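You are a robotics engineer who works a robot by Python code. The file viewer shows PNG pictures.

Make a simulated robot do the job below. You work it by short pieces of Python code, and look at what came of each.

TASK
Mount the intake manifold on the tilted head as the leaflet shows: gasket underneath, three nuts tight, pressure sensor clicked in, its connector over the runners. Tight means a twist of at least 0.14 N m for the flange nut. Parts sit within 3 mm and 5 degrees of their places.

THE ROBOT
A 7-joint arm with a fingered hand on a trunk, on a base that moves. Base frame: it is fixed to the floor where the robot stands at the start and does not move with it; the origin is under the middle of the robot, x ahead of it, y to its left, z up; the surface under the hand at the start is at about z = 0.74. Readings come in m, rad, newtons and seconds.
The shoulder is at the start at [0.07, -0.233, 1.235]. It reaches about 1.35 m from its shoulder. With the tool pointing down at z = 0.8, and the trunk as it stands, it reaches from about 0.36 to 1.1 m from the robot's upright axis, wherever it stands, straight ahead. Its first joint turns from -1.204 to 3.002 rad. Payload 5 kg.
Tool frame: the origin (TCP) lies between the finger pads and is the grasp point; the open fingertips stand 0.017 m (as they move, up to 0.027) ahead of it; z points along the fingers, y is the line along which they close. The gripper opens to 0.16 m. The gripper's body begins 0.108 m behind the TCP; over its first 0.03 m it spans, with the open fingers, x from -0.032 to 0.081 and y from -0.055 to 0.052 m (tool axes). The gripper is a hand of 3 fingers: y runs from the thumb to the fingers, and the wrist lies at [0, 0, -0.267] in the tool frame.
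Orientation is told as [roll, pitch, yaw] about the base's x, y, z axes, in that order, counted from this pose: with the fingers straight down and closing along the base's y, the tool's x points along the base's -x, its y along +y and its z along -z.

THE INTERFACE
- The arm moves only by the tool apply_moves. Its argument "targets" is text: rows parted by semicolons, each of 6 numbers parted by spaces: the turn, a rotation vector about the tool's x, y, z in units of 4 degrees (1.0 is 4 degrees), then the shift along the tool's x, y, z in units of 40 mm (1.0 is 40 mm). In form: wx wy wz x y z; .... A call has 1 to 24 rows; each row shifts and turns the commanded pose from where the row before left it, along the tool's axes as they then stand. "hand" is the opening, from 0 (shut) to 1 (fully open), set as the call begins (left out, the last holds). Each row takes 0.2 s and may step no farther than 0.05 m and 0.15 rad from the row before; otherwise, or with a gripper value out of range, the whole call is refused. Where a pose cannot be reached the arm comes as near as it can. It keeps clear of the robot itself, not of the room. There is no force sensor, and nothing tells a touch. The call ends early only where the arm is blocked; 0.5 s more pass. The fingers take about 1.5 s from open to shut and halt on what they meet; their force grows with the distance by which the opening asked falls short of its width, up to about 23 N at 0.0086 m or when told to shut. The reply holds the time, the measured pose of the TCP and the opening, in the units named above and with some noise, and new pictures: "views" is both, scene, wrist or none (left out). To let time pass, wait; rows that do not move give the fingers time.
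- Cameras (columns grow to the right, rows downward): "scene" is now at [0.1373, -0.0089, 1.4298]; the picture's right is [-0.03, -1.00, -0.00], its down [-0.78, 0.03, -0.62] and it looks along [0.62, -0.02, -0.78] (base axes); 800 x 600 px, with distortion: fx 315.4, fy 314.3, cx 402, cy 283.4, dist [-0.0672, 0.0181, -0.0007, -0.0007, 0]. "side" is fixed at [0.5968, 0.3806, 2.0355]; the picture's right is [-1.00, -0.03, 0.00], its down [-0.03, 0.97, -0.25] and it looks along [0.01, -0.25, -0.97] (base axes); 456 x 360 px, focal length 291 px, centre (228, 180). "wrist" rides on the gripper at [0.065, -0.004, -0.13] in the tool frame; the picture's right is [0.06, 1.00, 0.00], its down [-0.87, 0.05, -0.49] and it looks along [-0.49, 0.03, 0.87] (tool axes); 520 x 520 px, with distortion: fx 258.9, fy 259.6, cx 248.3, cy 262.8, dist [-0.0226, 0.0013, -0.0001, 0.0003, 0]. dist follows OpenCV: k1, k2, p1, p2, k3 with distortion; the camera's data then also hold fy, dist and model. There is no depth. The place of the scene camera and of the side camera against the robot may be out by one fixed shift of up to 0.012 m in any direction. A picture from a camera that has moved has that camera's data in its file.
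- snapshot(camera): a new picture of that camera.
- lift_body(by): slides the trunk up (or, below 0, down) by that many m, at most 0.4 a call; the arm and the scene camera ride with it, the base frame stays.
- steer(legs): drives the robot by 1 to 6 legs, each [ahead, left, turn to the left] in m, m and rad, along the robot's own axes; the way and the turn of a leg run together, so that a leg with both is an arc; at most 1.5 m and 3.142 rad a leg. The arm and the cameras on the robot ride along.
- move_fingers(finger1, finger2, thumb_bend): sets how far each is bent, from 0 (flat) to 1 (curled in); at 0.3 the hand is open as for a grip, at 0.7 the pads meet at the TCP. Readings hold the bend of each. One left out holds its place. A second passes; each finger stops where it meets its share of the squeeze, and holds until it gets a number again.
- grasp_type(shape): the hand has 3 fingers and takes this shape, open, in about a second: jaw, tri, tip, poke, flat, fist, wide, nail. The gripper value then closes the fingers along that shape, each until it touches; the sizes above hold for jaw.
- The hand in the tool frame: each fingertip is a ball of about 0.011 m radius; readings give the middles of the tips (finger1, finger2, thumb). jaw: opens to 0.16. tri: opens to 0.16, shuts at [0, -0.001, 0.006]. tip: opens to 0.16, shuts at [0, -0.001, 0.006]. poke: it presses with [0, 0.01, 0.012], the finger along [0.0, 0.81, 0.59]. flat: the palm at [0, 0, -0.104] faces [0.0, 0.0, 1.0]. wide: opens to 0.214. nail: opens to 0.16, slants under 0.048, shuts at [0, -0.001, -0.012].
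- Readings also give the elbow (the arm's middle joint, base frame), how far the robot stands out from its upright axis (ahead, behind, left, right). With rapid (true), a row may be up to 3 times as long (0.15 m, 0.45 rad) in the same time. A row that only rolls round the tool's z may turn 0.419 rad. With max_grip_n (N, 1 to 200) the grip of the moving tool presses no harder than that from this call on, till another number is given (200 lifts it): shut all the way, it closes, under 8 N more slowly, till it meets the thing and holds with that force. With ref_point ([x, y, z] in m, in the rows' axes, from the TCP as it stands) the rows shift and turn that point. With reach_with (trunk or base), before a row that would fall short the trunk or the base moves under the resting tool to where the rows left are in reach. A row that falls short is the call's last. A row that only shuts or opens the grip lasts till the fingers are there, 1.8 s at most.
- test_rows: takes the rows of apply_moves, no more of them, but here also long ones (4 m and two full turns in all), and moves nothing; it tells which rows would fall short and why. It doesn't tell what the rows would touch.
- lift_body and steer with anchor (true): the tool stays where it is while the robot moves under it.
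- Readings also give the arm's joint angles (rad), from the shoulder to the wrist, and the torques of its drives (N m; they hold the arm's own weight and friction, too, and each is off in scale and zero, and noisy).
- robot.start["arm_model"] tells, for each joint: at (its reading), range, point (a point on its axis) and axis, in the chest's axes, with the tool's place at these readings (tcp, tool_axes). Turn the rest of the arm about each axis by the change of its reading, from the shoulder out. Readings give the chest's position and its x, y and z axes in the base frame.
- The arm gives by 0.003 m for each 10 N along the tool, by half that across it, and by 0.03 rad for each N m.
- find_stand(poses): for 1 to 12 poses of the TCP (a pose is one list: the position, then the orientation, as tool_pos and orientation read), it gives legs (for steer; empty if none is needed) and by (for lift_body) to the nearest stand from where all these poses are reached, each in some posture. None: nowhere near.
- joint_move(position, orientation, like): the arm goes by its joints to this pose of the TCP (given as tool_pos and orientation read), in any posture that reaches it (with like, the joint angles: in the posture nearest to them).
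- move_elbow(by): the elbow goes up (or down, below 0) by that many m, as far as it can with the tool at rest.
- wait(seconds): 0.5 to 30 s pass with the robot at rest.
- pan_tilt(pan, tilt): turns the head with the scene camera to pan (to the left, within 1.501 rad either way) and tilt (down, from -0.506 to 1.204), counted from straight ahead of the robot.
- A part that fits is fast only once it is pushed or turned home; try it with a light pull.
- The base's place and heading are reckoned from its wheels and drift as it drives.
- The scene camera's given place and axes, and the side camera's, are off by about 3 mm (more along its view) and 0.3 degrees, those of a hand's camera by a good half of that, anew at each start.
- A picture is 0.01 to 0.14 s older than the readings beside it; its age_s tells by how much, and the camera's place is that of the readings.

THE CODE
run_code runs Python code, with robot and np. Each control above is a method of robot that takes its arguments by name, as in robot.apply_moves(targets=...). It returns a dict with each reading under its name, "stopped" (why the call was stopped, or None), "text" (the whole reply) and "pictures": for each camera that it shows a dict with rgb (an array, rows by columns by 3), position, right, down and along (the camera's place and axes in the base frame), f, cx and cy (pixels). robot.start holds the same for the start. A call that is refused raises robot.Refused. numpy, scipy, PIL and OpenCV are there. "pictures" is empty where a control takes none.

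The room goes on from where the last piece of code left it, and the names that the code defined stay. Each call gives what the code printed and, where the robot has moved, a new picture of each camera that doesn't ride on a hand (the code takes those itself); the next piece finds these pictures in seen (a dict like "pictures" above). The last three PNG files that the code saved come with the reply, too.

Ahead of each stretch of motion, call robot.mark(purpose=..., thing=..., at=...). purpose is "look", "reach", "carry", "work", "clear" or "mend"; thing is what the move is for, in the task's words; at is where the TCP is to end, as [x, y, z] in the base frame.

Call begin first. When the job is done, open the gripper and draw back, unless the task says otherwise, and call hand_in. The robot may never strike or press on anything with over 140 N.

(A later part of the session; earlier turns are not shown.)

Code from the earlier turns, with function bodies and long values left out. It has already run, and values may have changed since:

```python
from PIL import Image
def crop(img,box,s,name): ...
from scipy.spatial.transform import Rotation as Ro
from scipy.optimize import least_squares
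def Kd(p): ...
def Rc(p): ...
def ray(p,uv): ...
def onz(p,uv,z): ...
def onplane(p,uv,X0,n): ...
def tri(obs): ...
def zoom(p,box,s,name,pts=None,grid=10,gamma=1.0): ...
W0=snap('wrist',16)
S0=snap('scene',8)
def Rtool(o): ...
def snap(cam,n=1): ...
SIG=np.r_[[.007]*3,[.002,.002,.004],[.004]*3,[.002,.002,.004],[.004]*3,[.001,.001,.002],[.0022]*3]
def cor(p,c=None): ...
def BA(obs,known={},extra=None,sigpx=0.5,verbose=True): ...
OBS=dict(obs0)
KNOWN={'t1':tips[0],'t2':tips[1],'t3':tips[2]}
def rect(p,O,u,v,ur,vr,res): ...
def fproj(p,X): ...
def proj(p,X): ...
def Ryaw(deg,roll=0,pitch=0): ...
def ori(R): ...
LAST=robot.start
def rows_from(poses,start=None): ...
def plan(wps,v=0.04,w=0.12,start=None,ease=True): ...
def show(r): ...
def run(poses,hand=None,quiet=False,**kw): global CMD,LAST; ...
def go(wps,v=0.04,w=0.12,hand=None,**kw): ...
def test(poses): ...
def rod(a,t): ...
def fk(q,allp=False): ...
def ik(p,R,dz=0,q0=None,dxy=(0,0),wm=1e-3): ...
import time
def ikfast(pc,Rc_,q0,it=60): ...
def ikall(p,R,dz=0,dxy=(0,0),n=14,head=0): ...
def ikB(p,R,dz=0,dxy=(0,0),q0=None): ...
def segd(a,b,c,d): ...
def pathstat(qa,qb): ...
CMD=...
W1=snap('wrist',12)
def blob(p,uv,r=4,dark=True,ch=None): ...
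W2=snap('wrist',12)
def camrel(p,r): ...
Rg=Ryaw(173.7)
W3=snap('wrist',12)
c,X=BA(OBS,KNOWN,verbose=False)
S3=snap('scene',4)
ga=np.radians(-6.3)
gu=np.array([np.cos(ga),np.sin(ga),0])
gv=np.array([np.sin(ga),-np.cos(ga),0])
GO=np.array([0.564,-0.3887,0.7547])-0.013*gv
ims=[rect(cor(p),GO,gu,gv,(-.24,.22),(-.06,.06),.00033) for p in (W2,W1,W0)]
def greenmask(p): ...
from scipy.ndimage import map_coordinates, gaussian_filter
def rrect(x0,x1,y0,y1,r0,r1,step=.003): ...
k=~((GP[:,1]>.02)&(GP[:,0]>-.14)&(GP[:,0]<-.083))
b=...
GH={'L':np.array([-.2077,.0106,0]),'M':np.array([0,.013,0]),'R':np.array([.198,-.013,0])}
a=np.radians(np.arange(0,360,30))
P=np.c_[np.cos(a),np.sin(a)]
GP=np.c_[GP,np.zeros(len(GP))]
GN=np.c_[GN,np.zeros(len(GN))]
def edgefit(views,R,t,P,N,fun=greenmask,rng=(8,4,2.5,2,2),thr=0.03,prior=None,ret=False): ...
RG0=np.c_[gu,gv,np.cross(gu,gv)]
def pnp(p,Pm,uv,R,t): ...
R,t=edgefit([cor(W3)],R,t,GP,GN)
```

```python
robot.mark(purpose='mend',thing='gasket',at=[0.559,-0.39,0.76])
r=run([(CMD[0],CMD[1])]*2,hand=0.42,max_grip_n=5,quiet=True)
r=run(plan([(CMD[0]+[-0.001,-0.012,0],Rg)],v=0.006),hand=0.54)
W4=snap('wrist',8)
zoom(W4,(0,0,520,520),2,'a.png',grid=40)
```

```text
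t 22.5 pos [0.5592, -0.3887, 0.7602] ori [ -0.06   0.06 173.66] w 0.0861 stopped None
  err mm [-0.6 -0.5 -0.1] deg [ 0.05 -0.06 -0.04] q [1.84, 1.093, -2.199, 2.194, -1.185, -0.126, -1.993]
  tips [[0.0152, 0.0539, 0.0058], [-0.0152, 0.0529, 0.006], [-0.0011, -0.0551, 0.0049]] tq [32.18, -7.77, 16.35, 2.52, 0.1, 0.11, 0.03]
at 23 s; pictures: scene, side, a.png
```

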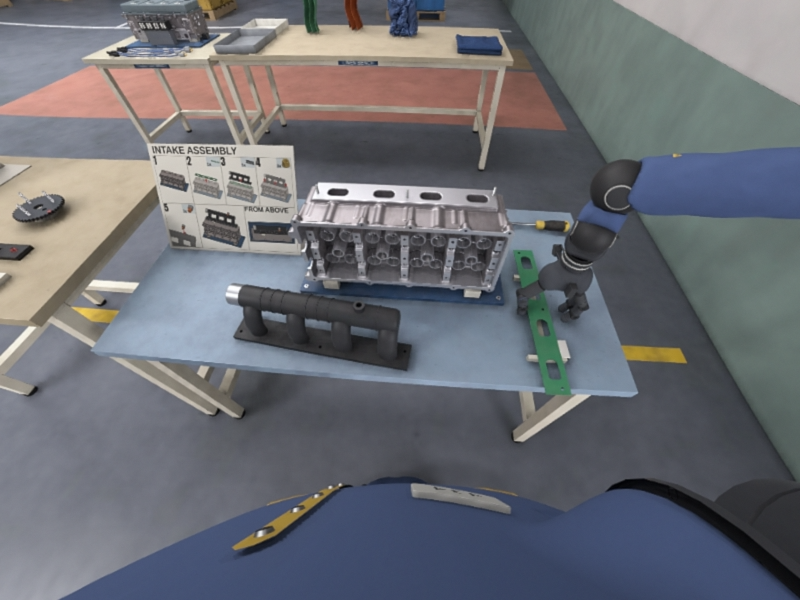

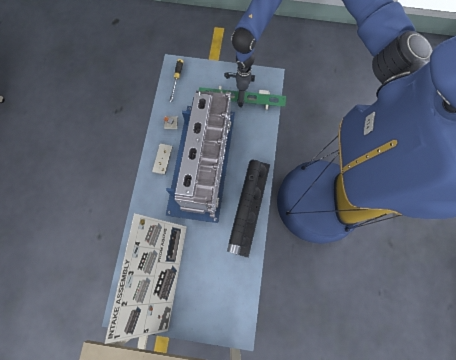

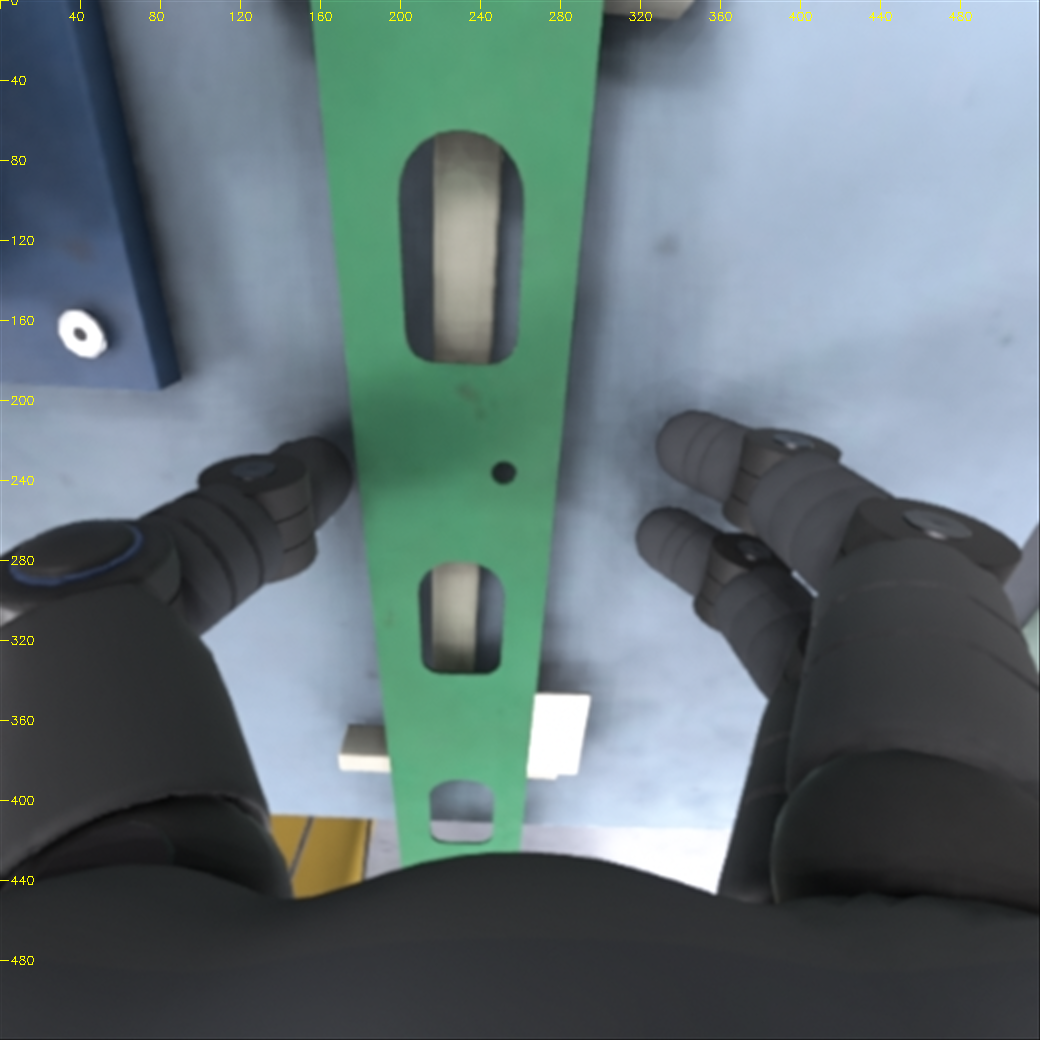

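```python
R,t=pnp(cor(W4),[(0,.013,0),(.078,.001,0),(.0305,.001,0),(-.0308,.001,0),(-.078,.001,0),(-.087,.0281,0),(-.087,.049,0)],[(251.8,236.2),(230,65),(232,182),(231,281),(231,337),(267.5,346.5),(295,347.5)],RG0,GO)
R,t=edgefit([cor(W4)],R,t,GP,GN,rng=(4,2,2));print(t,np.degrees(Ro.from_matrix(R@RG0.T).as_rotvec()))
print('edges',t+R@[-.005,-.0281,0],t+R@[-.005,.0281,0])
CAMT=np.array([0.0652,-0.0036,-0.1297]);CAMR=(camrel(W0,robot.start)[1]+camrel(W4,LAST)[1])/2
u_,s_,vt_=np.linalg.svd(CAMR);CAMR=u_@vt_
def tcp_from(p):
    R=Rc(p).T@CAMR;return p['position']-R@CAMT,R
print(camrel(W4,LAST)[0],tcp_from(W4)[0],CMD[0])
tp_,Rt_=tcp_from(W4);tips4=tp_+np.array(LAST['fingertips'])@Rt_.T;print('tips',tips4)
zoom(W4,(90,190,400,300),4.5,'a.png',pts=proj(cor(W4),tips4),gamma=.7)
```

```text
n [313] med 0.243
[ 0.5661 -0.3779  0.7574] [ 1.2765 -0.5779  1.4961]
edges [ 0.5634 -0.3495  0.7581] [ 0.5587 -0.4055  0.7568]
[ 0.0658 -0.0038 -0.13  ] [ 0.5598 -0.3885  0.7606] [ 0.5598 -0.3882  0.7603]
tips [[ 0.5689 -0.4438  0.7547]
 [ 0.5388 -0.4394  0.7545]
 [ 0.5648 -0.3336  0.7557]]
at 23 s; pictures: a.png
```

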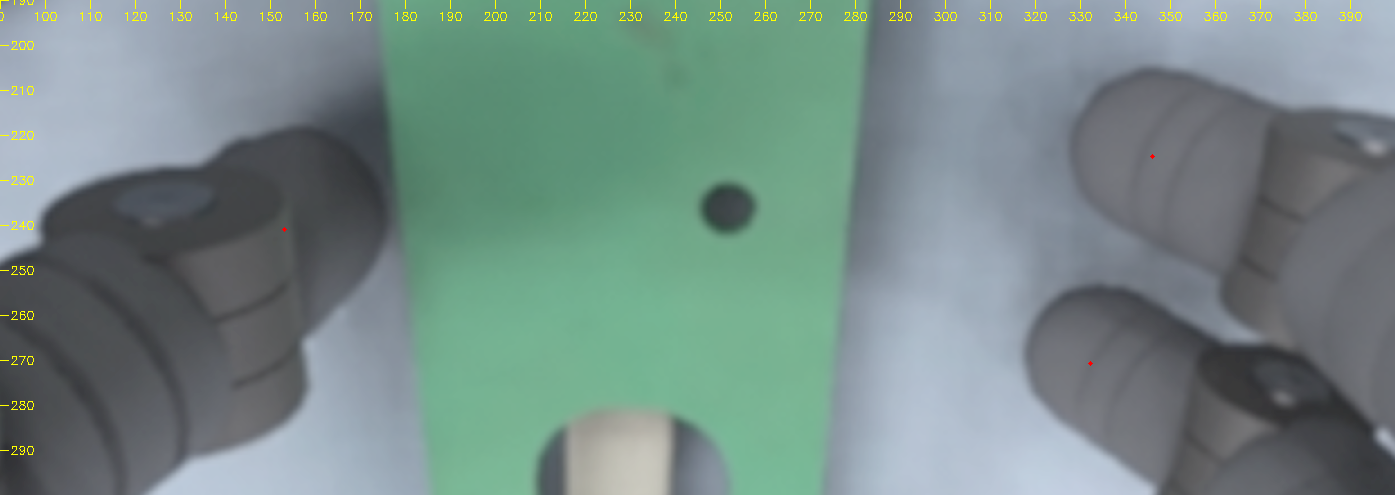

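```python
OBS['screwNR'].append((W4,blob(W4,(40,167),4,1),.4))
OBS['spot']=[(p,blob(p,uv,r_,1),.5) for p,uv,r_ in((W1,(261.6,109.3),3),(W2,(328,118),6),(S0,(550.2,295.5),2),(W0,(199.8,155.7),3),(W4,(333,122),9))]
OBS['spot2']=[(p,blob(p,uv,r_,1),.5) for p,uv,r_ in((W2,(448.5,151.5),4),(W4,(503,170),5))]
zoom(W2,(190,295,250,335),12,'a.png');zoom(W4,(160,350,220,395),12,'b.png');zoom(W3,(175,350,235,395),12,'c.png')
OBS.pop('plNR')
c,X=BA(OBS,KNOWN,verbose=False);CAL=c;print(c)
for k in ('gM','gN','gF','screwNR','spot','spot2'):print(k,X[k],tri([(cor(o[0]),o[1]) for o in OBS[k]])[1])
```

```text
[ 0.0012 -0.0065 -0.0061  0.0011  0.0011  0.0026 -0.0043  0.0036 -0.0027 -0.0006  0.0004 -0.0035 -0.0039 -0.002  -0.0002 -0.0007  0.0022  0.
  0.0022 -0.0025 -0.0014]
gM [ 0.5638 -0.3884  0.756 ] [-0.   0.   0.  -0.  -0.2  0.1 -0.2  0.   0.2 -0. ]
gN [ 0.3585 -0.3639  0.7539] [-0.3  0.  -0.2  0.2  0.1 -0.1  0.2  0.2]
gF [ 0.7618 -0.3842  0.7578] [0. 0. 0. 0.]
screwNR [ 0.6066 -0.2841  0.7546] [ 0.2 -0.4  0.1  0.  -0.1 -0.1  0.   0.  -0.9 -0.9  0.9  0.9]
spot [ 0.6187 -0.4352  0.7385] [ 0.1 -0.   0.7 -0.3  0.1 -0.1 -0.1  0.1 -0.6  0.2]
spot2 [ 0.5927 -0.5285  0.7464] [ 0.2 -0.5 -0.1  0.4]
at 23 s; pictures: a.png, b.png, c.png
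```

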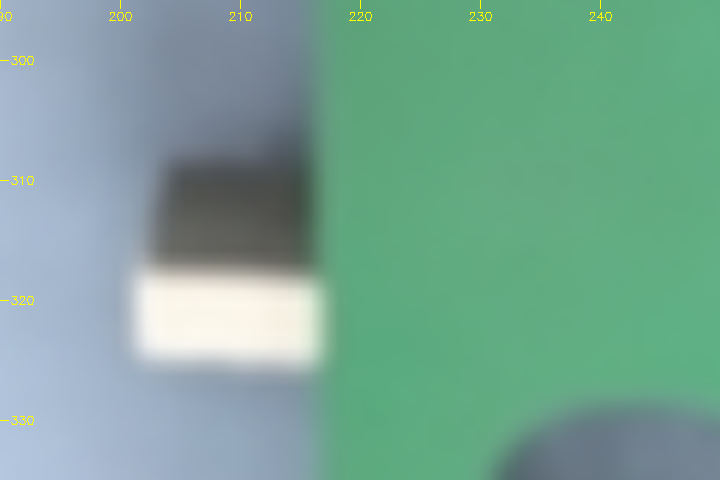

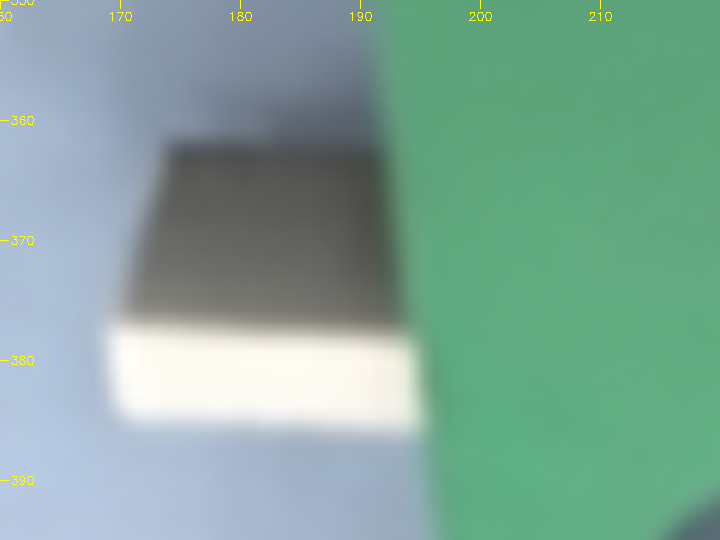

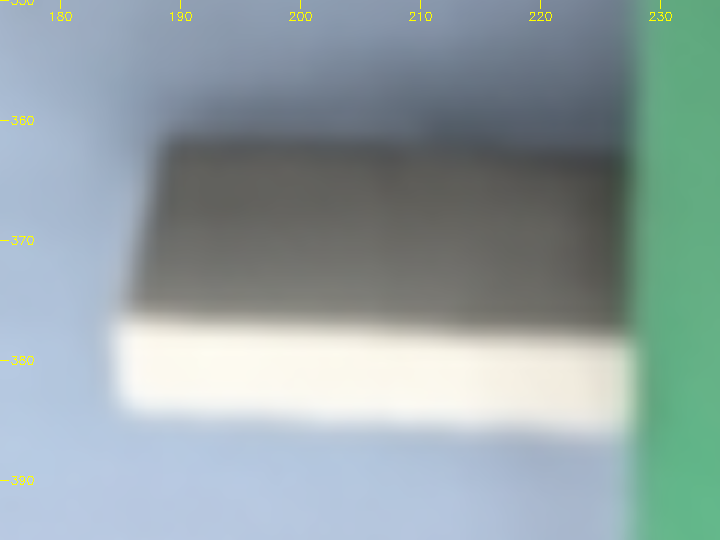

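```python
NUI={}
_cor=cor
def cor(p,c=None,nu=None):
    q=_cor(p,c)
    nu=NUI.get(id(p)) if nu is None else nu
    if nu is not None:
        q['position']=q['position']+nu[:3]
        R2=np.array([q['right'],q['down'],q['along']])@Ro.from_rotvec(nu[3:]).as_matrix().T
        q['right'],q['down'],q['along']=R2
    return q
NS=np.r_[[.0005]*3,[.0006]*3]
def BA(obs,known={},extra=None,sigpx=0.5,verbose=True,keysout=None):
    global CAL
    keys=[k for k in obs if k not in known]
    pics={}
    for k in obs:
        for o in obs[k]: a=pics.setdefault(id(o[0]),[o[0],[],[],[]]); a[1].append(k); a[2].append(o[1]); a[3].append(o[2] if len(o)>2 else sigpx)
    ids=list(pics);n0=21+6*len(ids)
    x0=np.r_[CAL,np.concatenate([NUI.get(i,np.zeros(6)) for i in ids]),np.concatenate([X[k] if k in X else tri([(cor(o[0]),o[1]) for o in obs[k]])[0] for k in keys])]
    S=np.r_[SIG,np.tile(NS,len(ids))]
    def f(x,det=False):
        Xd=dict(zip(keys,x[n0:].reshape(-1,3)));Xd.update(known)
        r=[x[:n0]/S];D={}
        for j,(p,ks,uv,s) in enumerate(pics.values()):
            e=fproj(cor(p,x[:21],x[21+6*j:27+6*j]),np.array([Xd[k] for k in ks]))-np.array(uv)
            r.append((e/np.array(s)[:,None]).ravel())
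            if det:
                for k,ee in zip(ks,e): D.setdefault(k,[]).append(ee.round(1))
        if extra: r.append(extra(Xd))
        return (Xd,D) if det else np.concatenate(r)
    r=least_squares(f,x0,x_scale=np.r_[S,np.ones(len(x0)-n0)*.002],loss='soft_l1',f_scale=2,max_nfev=15)
    Xd,D=f(r.x,True)
    sd=np.sqrt(np.diag(np.linalg.inv(r.jac.T@r.jac)))
    CAL=r.x[:21]
    for j,i in enumerate(ids): NUI[i]=r.x[21+6*j:27+6*j]
    X.update(Xd)
    print('cal',CAL[:15],'\nwrist',CAL[15:],'sd',sd[15:21])
    for i,k in enumerate(keys):
        if verbose or (keysout and k in keysout): print(k,Xd[k],(sd[n0+3*i:n0+3+3*i]*1000).round(1),np.ravel(D[k]))
OBS['cbT']=[(W2,(202,317.3)),(W4,(169.7,376.5)),(W3,(185,376.3))]
OBS['cbB']=[(W2,(203.8,308)),(W4,(174,361.7)),(W3,(188.5,361.2))]
def extra(X):
    return np.r_[(X['gF'][2]-X['gM'][2])/.0003,(X['gN'][2]-X['gM'][2])/.0003,(X['gc3'][2]-X['gM'][2])/.0005,(X['gc4'][2]-X['gM'][2])/.0005,(X['cbT'][:2]-X['cbB'][:2])/.0002,(X['cbB'][2]-X['spot'][2])/.0005,(X['spot2'][2]-X['spot'][2])/.0005,(X['tabFR'][2]-X['spot'][2])/.002,(X['gM'][2]-X['cbT'][2]-.0018)/.001,(X['screwNR'][2]-X['screwNL'][2])/.0005,(X['screwNR'][2]-X['screwFR'][2])/.0005,(X['mL'][2]-X['mR'][2])/.0005,(X['mM'][2]-X['mR'][2])/.0005]
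t0=time.time();BA(OBS,KNOWN,extra,verbose=False,keysout=['gM','gN','gF','cbT','cbB','spot','spot2','screwNR','mL','mM','mR','P1','P4']);print(time.time()-t0)
```

```text
cal [ 0.0021 -0.0074 -0.0061  0.0011  0.0006  0.003  -0.0045  0.0032 -0.002  -0.0002  0.0003 -0.0023 -0.0037 -0.0018 -0.0001] 
wrist [-0.0007  0.0012 -0.0002 -0.0002 -0.003  -0.    ] sd [0.0007 0.0009 0.0012 0.0016 0.0017 0.0021]
P1 [0.7622 0.11   0.9797] [2.4 1.6 2.5] [ 0.1 -0.   0.1  0.2]
P4 [ 0.7252 -0.208   0.9809] [1.2 0.9 1.8] [ 0.1 -0.   0.1  0.2 -0.   0. ]
gF [ 0.7633 -0.3849  0.7561] [1.2 1.1 1.5] [-0.1  0.3 -0.1  0.1]
gM [ 0.5641 -0.3886  0.7561] [0.5 0.5 1.5] [-0.   0.2 -0.2  0.2 -0.1 -0.1 -0.   0.1  0.  -0.1]
gN [ 0.3597 -0.3638  0.756 ] [0.9 0.8 1.5] [-0.2 -0.3 -0.3  0.2  0.1 -0.1  0.   0.3]
mL [0.5308 0.3641 0.7516] [2.1 2.3 2. ] [-0.  -0.1  0.1  0. ]
mM [0.4834 0.1634 0.7516] [1.7 1.8 2. ] [-0.  -0.1  0.1 -0. ]
mR [ 0.4656 -0.0344  0.7517] [1.  1.2 2. ] [-0.1  0.2 -0.2 -0.1 -0.1 -0.1]
screwNR [ 0.6072 -0.284   0.7541] [0.5 0.7 1.6] [-0.  -0.2  0.1  0.  -0.1 -0.1  0.  -0.2 -0.1  0.1  0.2  0.1]
spot [ 0.6188 -0.4349  0.7399] [0.5 0.6 1.6] [ 0.2 -0.2 -0.1  0.  -0.  -0.   0.1  0.1 -0.1 -0. ]
spot2 [ 0.5914 -0.534   0.7399] [0.7 1.1 1.7] [ 0.1  0.  -0.1 -0. ]
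cbT [ 0.444  -0.3184  0.7546] [1.1 0.7 1.6] [-0.1  0.1  0.  -0.3 -0.1  0.1]
cbB [ 0.444  -0.3184  0.7399] [1.1 0.7 1.6] [ 0.2  0.2  0.1 -0.1  0.  -0. ]
6.156550168991089
at 23 s; pictures: none, as the robot has not moved
```

```python
Rg=Ro.from_rotvec([np.radians(-1),0,0]).as_matrix()@Ryaw(175.2)
run(plan([([0.5611,-0.3781,0.7605],Rg)],v=0.006),quiet=True)
r=run([(CMD[0],CMD[1])],hand=0.062/0.16,max_grip_n=5,quiet=True)
r=run([(CMD[0],CMD[1])],hand=0.0525/0.16,max_grip_n=6)
W5=snap('wrist',8)
def gfit(p,R,t,**k):
    R,t=edgefit([cor(p)],R,t,GP,GN,**k);print('gasket',t,np.degrees(Ro.from_matrix(R@RG0.T).as_rotvec()));return R,t
R,t=gfit(W5,R,t)
zoom(W5,(0,0,520,520),2,'a.png',grid=40)
```

```text
t 25.8 pos [0.5609, -0.3792, 0.7598] ori [  0.92   0.06 175.04] w 0.0537 stopped None
  err mm [-0.2 -1.1 -0.7] deg [ 0.08  0.02 -0.16] q [1.833, 1.061, -2.194, 2.197, -1.194, -0.133, -1.979]
  tips [[0.0143, 0.0369, 0.006], [-0.0146, 0.0371, 0.0062], [0.0001, -0.038, 0.0058]] tq [33.42, -6.93, 16.31, 2.77, 0.01, 0.07, 0.07]
n [315] med 0.313
gasket [ 0.5648 -0.3808  0.7569] [-0.2968 -0.5215  1.5811]
at 26 s; pictures: scene, side, a.png
```

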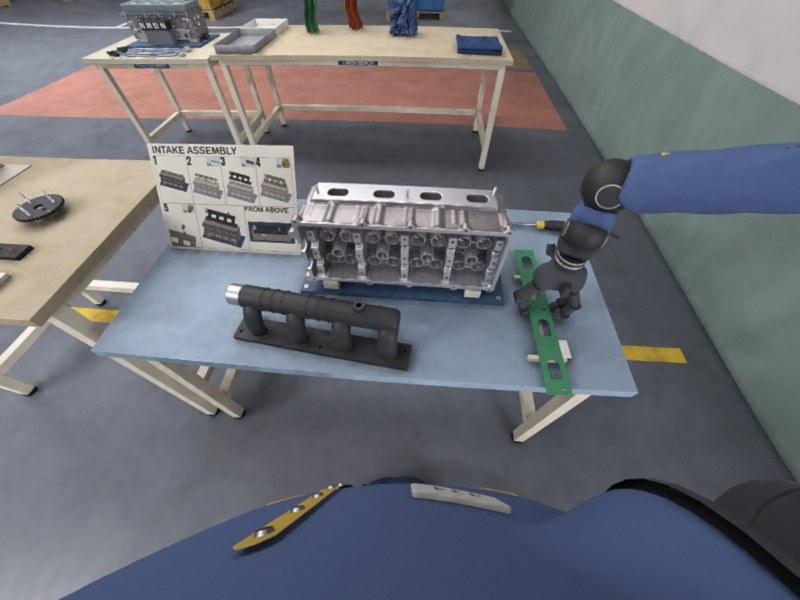

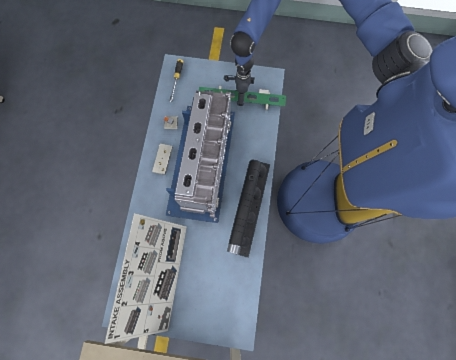

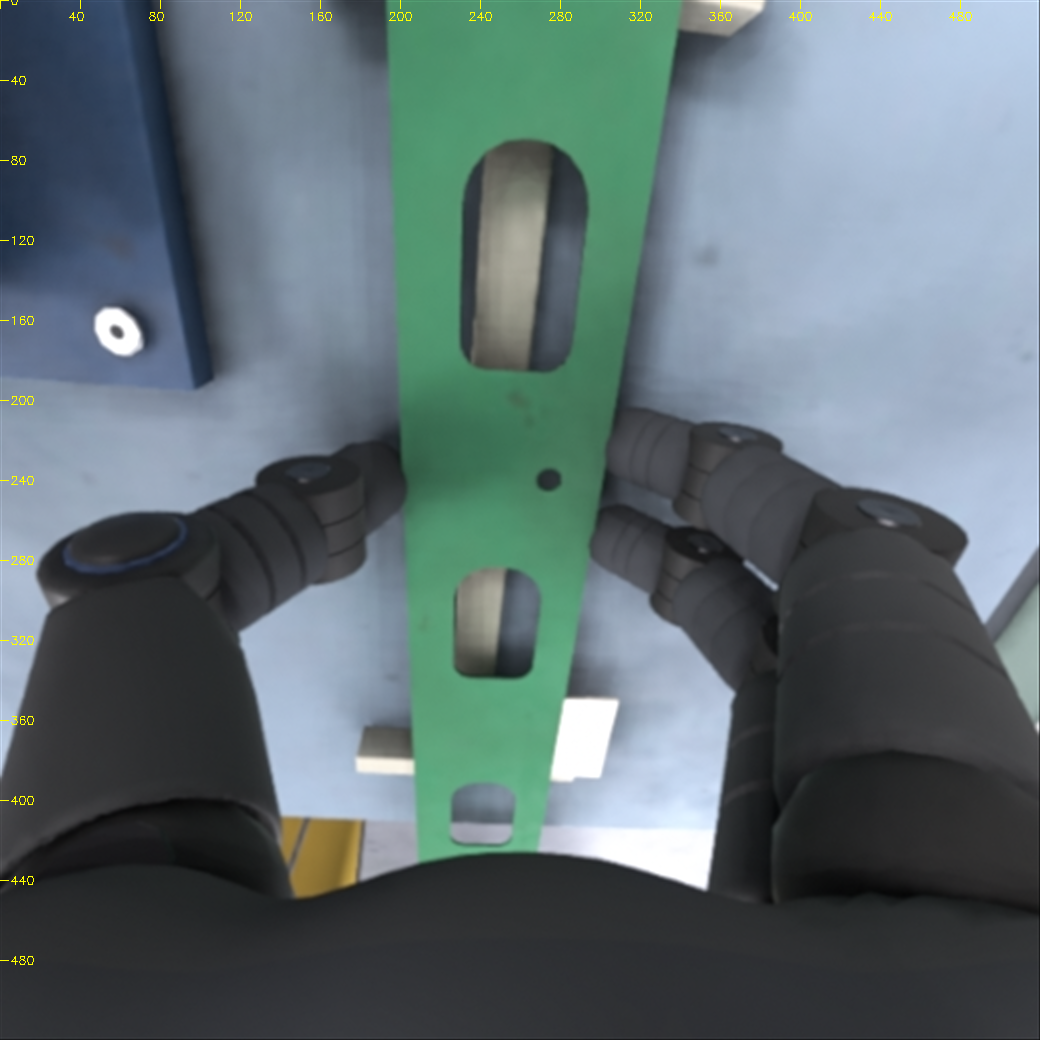

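```python
robot.mark(purpose='carry',thing='gasket',at=[0.742,-0.044,1.0])
def inhand(p,R,t):
    tp_,Rt_=tcp_from(p);return Rt_.T@R,Rt_.T@(t-tp_)
def fromhand(p,Rh,th):
    tp_,Rt_=tcp_from(p);return Rt_@Rh,tp_+Rt_@th
Rh,th=inhand(W5,R,t);Rh5=Rh.copy();print(th)
go([(CMD[0]+[0,0,0.045],Rg)],v=0.012)
W6=snap('wrist',8)
R,t=gfit(W6,*fromhand(W6,Rh,th));Rh,th=inhand(W6,R,t);print(th,np.degrees(Ro.from_matrix(Rh@Rh5.T).as_rotvec()))
zoom(W6,(0,0,520,520),2,'a.png',grid=40)
```

```text
[0.0039 0.0009 0.003 ]
t 27.3 pos [0.5596, -0.3784, 0.8049] ori [  0.92   0.06 175.04] w 0.053 stopped None
  err mm [-1.5 -0.3 -0.6] deg [ 0.08  0.02 -0.16] q [1.901, 1.075, -2.169, 2.232, -1.253, -0.072, -1.955]
  tips [[0.0143, 0.0369, 0.006], [-0.0146, 0.0371, 0.0062], [-0.0003, -0.0373, 0.0037]] tq [33.25, -8.53, 16.77, 1.63, -0.02, 0.16, 0.03]
n [116] med 0.148
gasket [ 0.5663 -0.3786  0.7785] [-6.21   13.3309  3.4071]
[ 0.0052 -0.0001  0.0256] [ -7.2988 -13.1965  -1.9145]
at 27 s; pictures: scene, side, a.png
```

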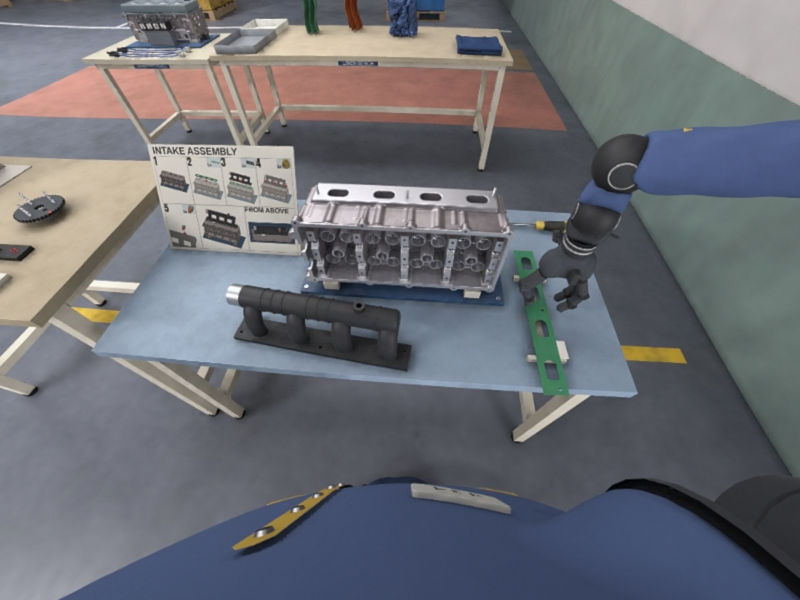

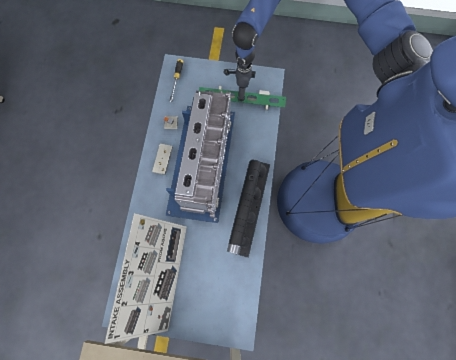

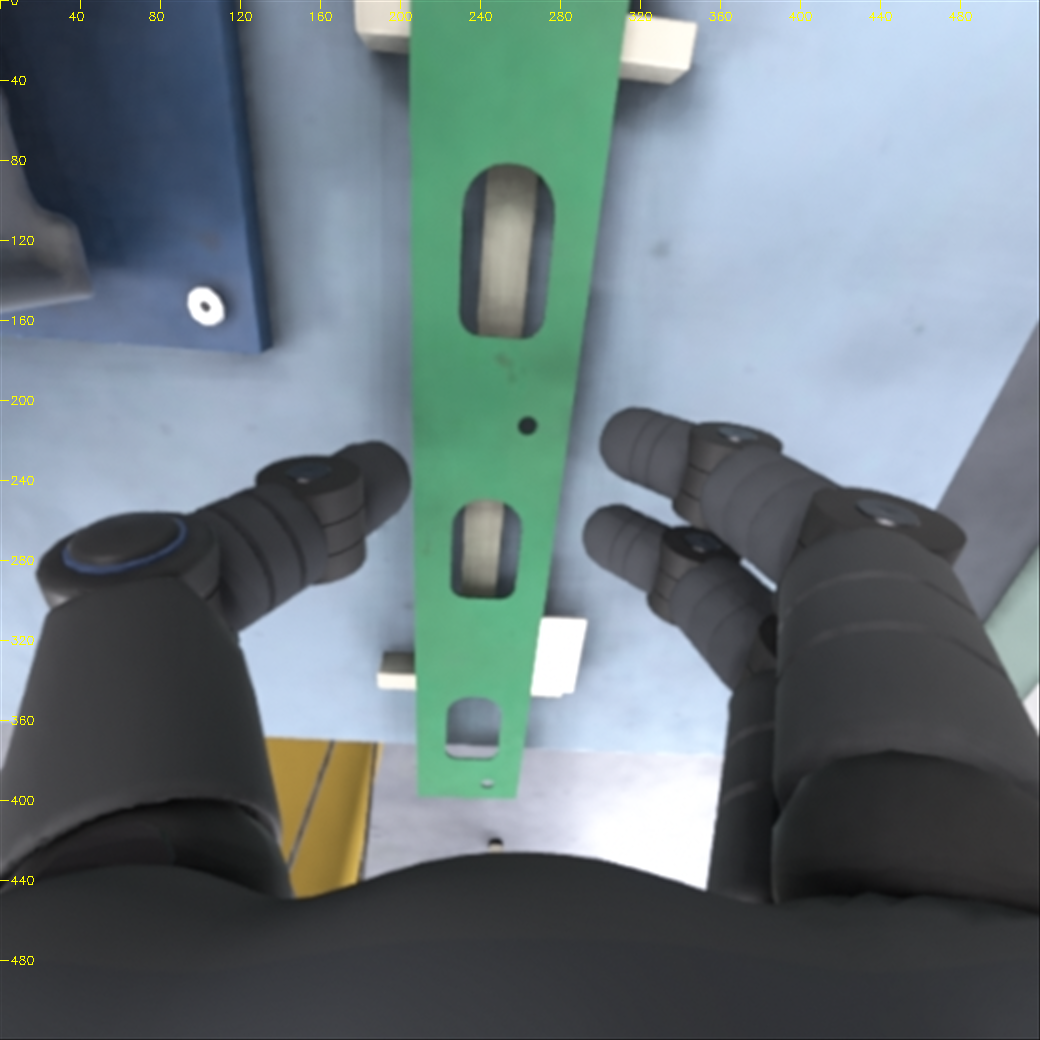

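```python
R,t=pnp(cor(W6),[(0,.013,0),(.078,.001,0),(.0305,.001,0),(-.0308,.001,0),(-.078,.001,0),(-.087,.0281,0),(-.087,.049,0),GH['L']],[(263.6,212.8),(254,81.5),(250,168.5),(243.5,250),(241.5,299),(269.5,308.5),(293,309),(243.5,391.6)],RG0,GO)
R,t=gfit(W6,R,t,rng=(3,2,2));Gs=(R.copy(),t.copy())
def ballfit(p,c0,r0,a0,a1):
    g=gaussian_filter(p['rgb'].astype(float).mean(2),.7);pts=[]
    for a in np.radians(np.linspace(a0,a1,25)):
        s=np.arange(r0-5,r0+5,.2);d=np.array([np.cos(a),np.sin(a)]);Q=np.array(c0)+s[:,None]*d
        pr=np.abs(np.gradient(map_coordinates(g,[Q[:,1],Q[:,0]],order=3)));pts.append(Q[pr.argmax()])
    pts=np.array(pts)
    q=dict(f=p['f'],fy=p['fy'],cx=p['cx'],cy=p['cy'],dist=p['dist'],position=CAMT,right=CAMR[0],down=CAMR[1],along=CAMR[2],cam='wrist');q=_cor(q)
    V=ray(q,pts)
    r=least_squares(lambda x:(np.arccos(V@(x[:3]/np.linalg.norm(x[:3])))-x[3])*260,np.r_[ray(q,c0),r0/260],loss='soft_l1',f_scale=.3)
    d=r.x[:3]/np.linalg.norm(r.x[:3]);return q['position'],d,r.x[3],np.abs(r.fun).mean(),pts
rows=[]
for nm,p,T,cs in (('W1',W1,[[0.0149,0.09,0.006],[-0.0147,0.0901,0.0063],[-0.0002,-0.0913,0.0053]],[(410,228),(391,273),(92,236)]),
               ('W4',W4,[[0.0152,0.0539,0.0058],[-0.0152,0.0529,0.006],[-0.0011,-0.0551,0.0049]],[(346,223),(334,269.5),(156.5,238)]),
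               ('W6',W6,[[0.0143,0.0369,0.006],[-0.0146,0.0371,0.0062],[-0.0003,-0.0373,0.0037]],[(318,221.5),(307.5,268.5),(185.5,240)])):
    al=[]
    for i in range(3):
        o,d,ang,e,pts=ballfit(p,cs[i],[18.5,16,19.5][i],*((130,280) if i<2 else (-100,40)));al.append(pts)
        v=np.array(T[i])-o;rows.append((o,d,np.array(T[i])))
        print(nm,i,'radius %.4f'%(np.sin(ang)*np.linalg.norm(v)),'miss',((v@d)*d-v).round(4),'e %.2f'%e)
A=np.vstack([np.eye(3)-np.outer(d,d) for o,d,T in rows]);b=np.concatenate([(np.eye(3)-np.outer(d,d))@(T-o) for o,d,T in rows])
dc=np.linalg.lstsq(A,b,rcond=None)[0];print('camera shift in tool frame',dc,(A@dc-b).reshape(-1,3).round(4))
zoom(W6,(140,190,360,300),6,'a.png',pts=np.vstack(al))
```

```text
n [357] med 0.222
gasket [ 0.5654 -0.3762  0.755 ] [ 0.6668 -0.3737  0.8289]
W1 0 radius 0.0105 miss [0.0009 0.0003 0.0001] e 0.19
W1 1 radius 0.0106 miss [ 0.0001  0.0005 -0.0003] e 0.22
W1 2 radius 0.0119 miss [0.0001 0.     0.0001] e 0.15
W4 0 radius 0.0100 miss [ 0.0006 -0.0006  0.0005] e 0.10
W4 1 radius 0.0099 miss [0.0009 0.0004 0.0003] e 0.08
W4 2 radius 0.0112 miss [0.0014 0.0015 0.0012] e 0.87
W6 0 radius 0.0099 miss [0.0013 0.0003 0.0004] e 0.12
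W6 1 radius 0.0100 miss [-0.     -0.0002  0.0001] e 0.08
W6 2 radius 0.0113 miss [0.0008 0.0006 0.0006] e 0.15
camera shift in tool frame [-0.0005 -0.0004 -0.0007] [[ 0.0002  0.0002 -0.0001]
 [-0.0006  0.0003 -0.0006]
 [-0.0005 -0.0004 -0.0005]
 [-0.0001 -0.0008  0.0003]
 [ 0.0001  0.0001  0.    ]
 [ 0.0008  0.001   0.0007]
 [ 0.0006  0.0001  0.0002]
 [-0.0008 -0.0006 -0.0003]
 [ 0.0002  0.0002  0.0001]]
at 27 s; pictures: a.png
```

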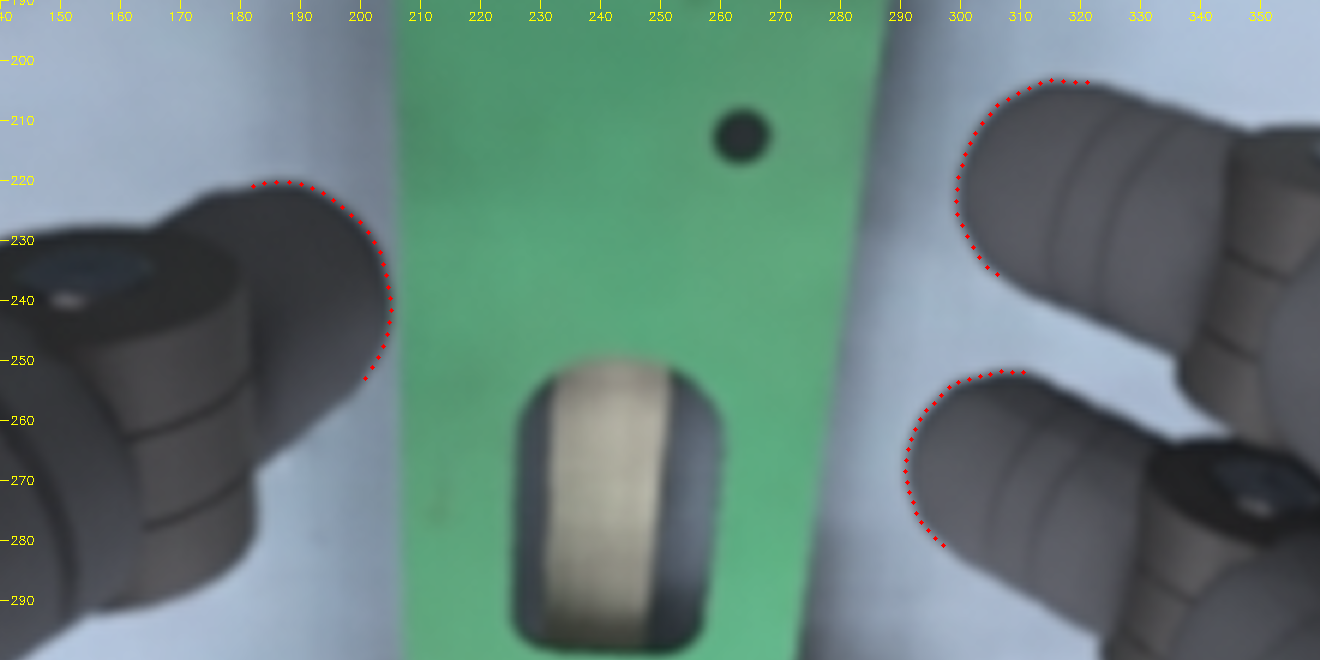

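```python
robot.mark(purpose='mend',thing='gasket',at=[0.56,-0.376,0.76])
r=robot.grasp_type(shape='nail');LAST=r;show(r)
Rg=Ryaw(174.5)
r=go([([0.5605,-0.3758,0.79],Rg)],v=0.008,hand=0.064/0.16,max_grip_n=12)
r=run([(CMD[0],CMD[1])]);print(r['text'])
W7=snap('wrist',12);S7=snap('scene',4)
zoom(W7,(60,150,460,350),3.5,'a.png',grid=20,gamma=.7)
zoom(S7,(500,240,610,340),10,'b.png',gamma=.6)
```

```text
t 28.2 pos [0.5596, -0.3783, 0.8052] ori [  0.92   0.06 175.04] w 0.1591 stopped None
  err mm [-1.5 -0.2 -0.3] deg [ 0.08  0.02 -0.16] q [1.901, 1.075, -2.169, 2.232, -1.253, -0.072, -1.955]
  tips [[0.0154, 0.0866, 0.0083], [-0.0149, 0.087, 0.0078], [0.0001, -0.0911, 0.0062]] tq [32.92, -8.99, 15.88, 1.84, 0.17, 0.13, 0.05]
t 29.1 pos [0.5609, -0.3769, 0.7899] ori [  0.11  -0.34 174.64] w 0.1172 stopped None
  err mm [ 0.4 -1.1 -0.1] deg [-0.08  0.35  0.14] q [1.873, 1.08, -2.169, 2.222, -1.227, -0.086, -1.962]
  tips [[0.0155, 0.0636, 0.0064], [-0.0153, 0.064, 0.0067], [-0.0003, -0.0717, 0.0044]] tq [32.91, -7.89, 16.39, 1.82, 0.16, 0.02, 0.06]
t 29.8 pos [0.5611, -0.3769, 0.79] ori [  0.    -0.23 174.64] w 0.0734 stopped None
  err mm [ 0.6 -1.1  0. ] deg [0.02 0.23 0.14] q [1.873, 1.08, -2.169, 2.222, -1.227, -0.086, -1.963]
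  tips [[0.0153, 0.0438, 0.0016], [-0.0147, 0.0438, 0.001], [0.0004, -0.053, 0.0045]] tq [32.53, -7.65, 16.63, 1.83, 0.14, 0.16, -0.01]
clock: 29.8
tool_pos: [0.5611, -0.3769, 0.79]
orientation: [0.0, -0.004, 3.048]
width: 0.0734
shape: nail
bend: [0.55, 0.55, 0.5]
fingertips: [[0.0153, 0.0438, 0.0016], [-0.0147, 0.0438, 0.001], [0.0004, -0.053, 0.0045]]
joint angles: [1.873, 1.08, -2.169, 2.222, -1.227, -0.086, -1.963]
joint torques: [32.53, -7.65, 16.63, 1.83, 0.14, 0.16, -0.01]
elbow: [0.3554, -0.7106, 1.3033]
joints allow a turn about the tool's z of: [4.887, -1.047]
trunk travel left (down, up): [-0.625, 0.315]
robot x, y, heading: [0.0009, 0.0009, 0.001]
stands out: [0.65, 0.28, 0.28, 0.815]
chest position: [0.0043, -0.0069, 1.2364]
chest axes: [[1.0, 0.0, -0.0034], [0.0, 1.0, 0.0051], [0.0034, -0.0051, 1.0]]
head pan, tilt: [-0.033, 0.899]
at 30 s; pictures: scene, side, a.png, b.png
```

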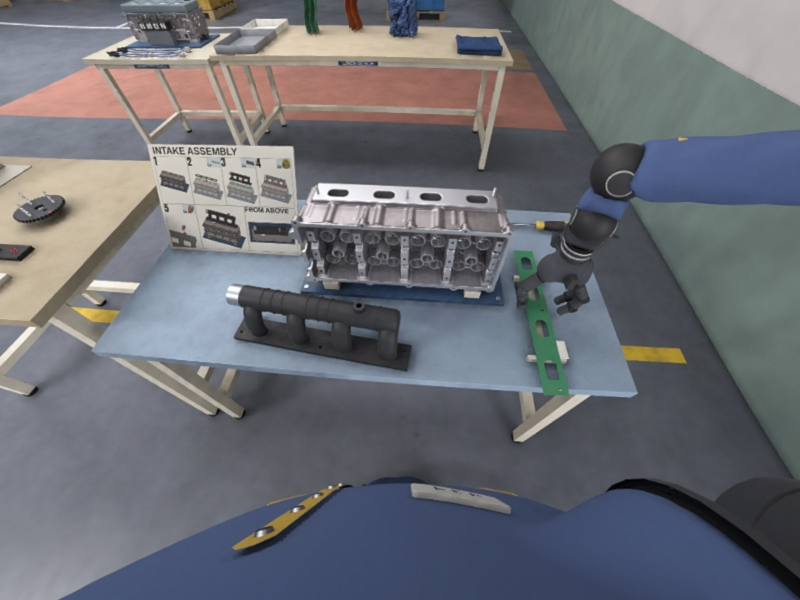

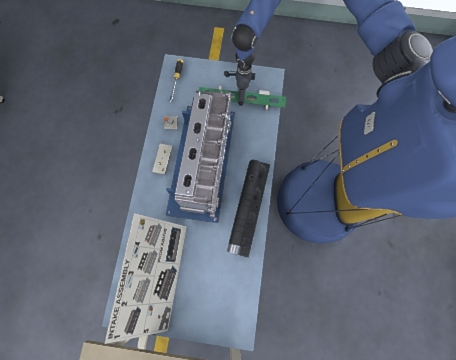

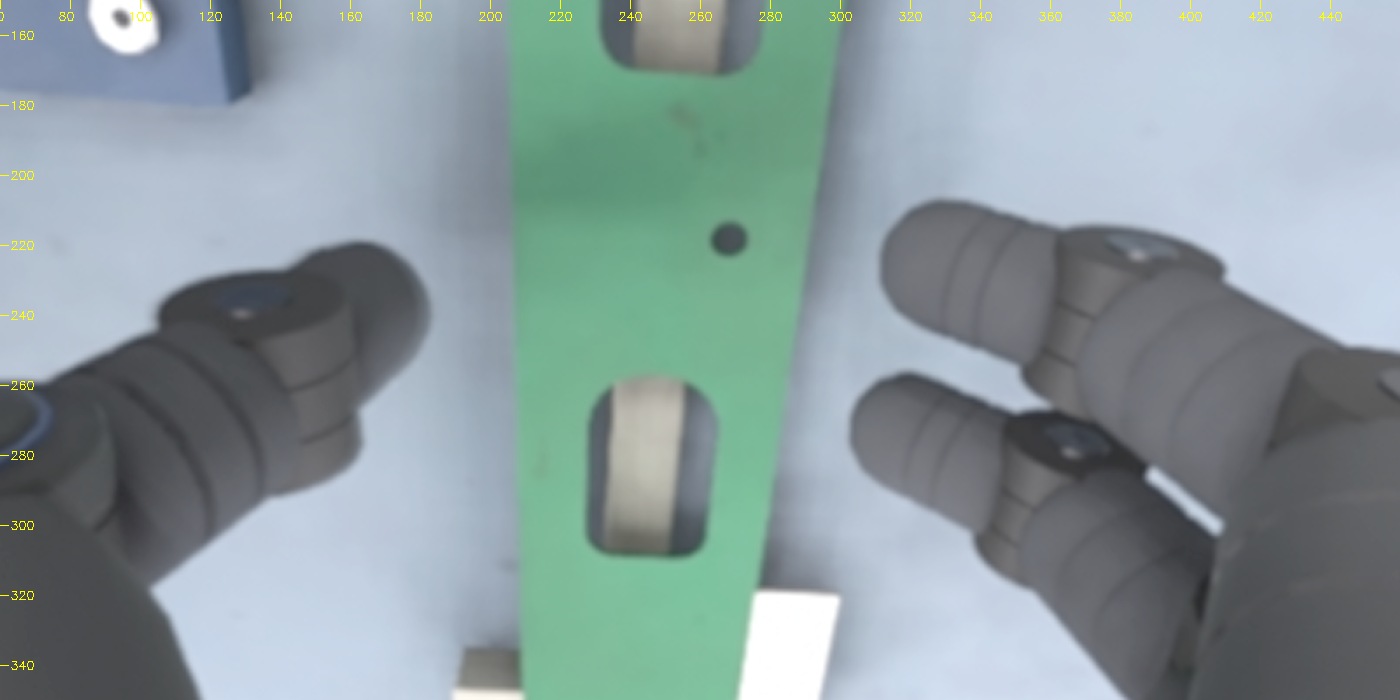

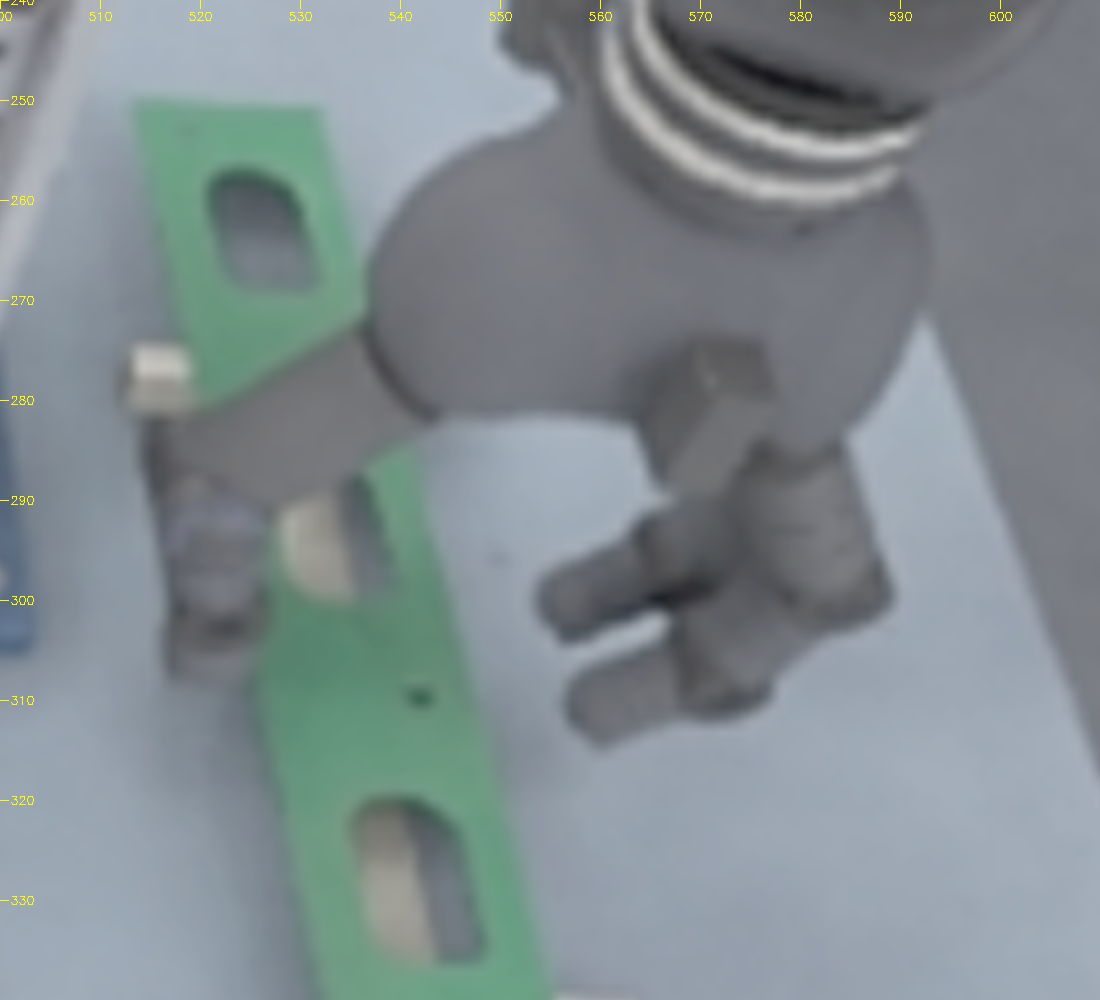

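```python
r=run([(CMD[0],CMD[1])],hand=0.053/0.16)
r=run([(CMD[0],CMD[1])])
W8=snap('wrist',12);S8=snap('scene',8)
zoom(W8,(110,180,410,330),4.6,'a.png',grid=20,gamma=.6)
zoom(S8,(505,270,595,325),15,'b.png',gamma=.6)
```

```text
t 31.0 pos [0.5611, -0.3769, 0.79] ori [  0.    -0.23 174.64] w 0.0532 stopped None
  err mm [ 0.6 -1.1  0. ] deg [0.02 0.23 0.14] q [1.873, 1.08, -2.169, 2.222, -1.227, -0.086, -1.963]
  tips [[0.015, 0.037, -0.0087], [-0.0157, 0.037, -0.008], [0.0003, -0.0389, -0.0082]] tq [32.78, -8.31, 16.1, 2.08, 0.12, 0.25, 0.03]
t 31.3 pos [0.5611, -0.3769, 0.79] ori [  0.    -0.23 174.64] w 0.0531 stopped None
  err mm [ 0.6 -1.1  0. ] deg [0.02 0.23 0.14] q [1.873, 1.08, -2.169, 2.222, -1.227, -0.086, -1.963]
  tips [[0.015, 0.037, -0.0087], [-0.0157, 0.037, -0.008], [0.0001, -0.0383, -0.0086]] tq [33.13, -8.26, 16.47, 2.32, 0.09, 0.1, 0.02]
at 31 s; pictures: scene, side, a.png, b.png
```

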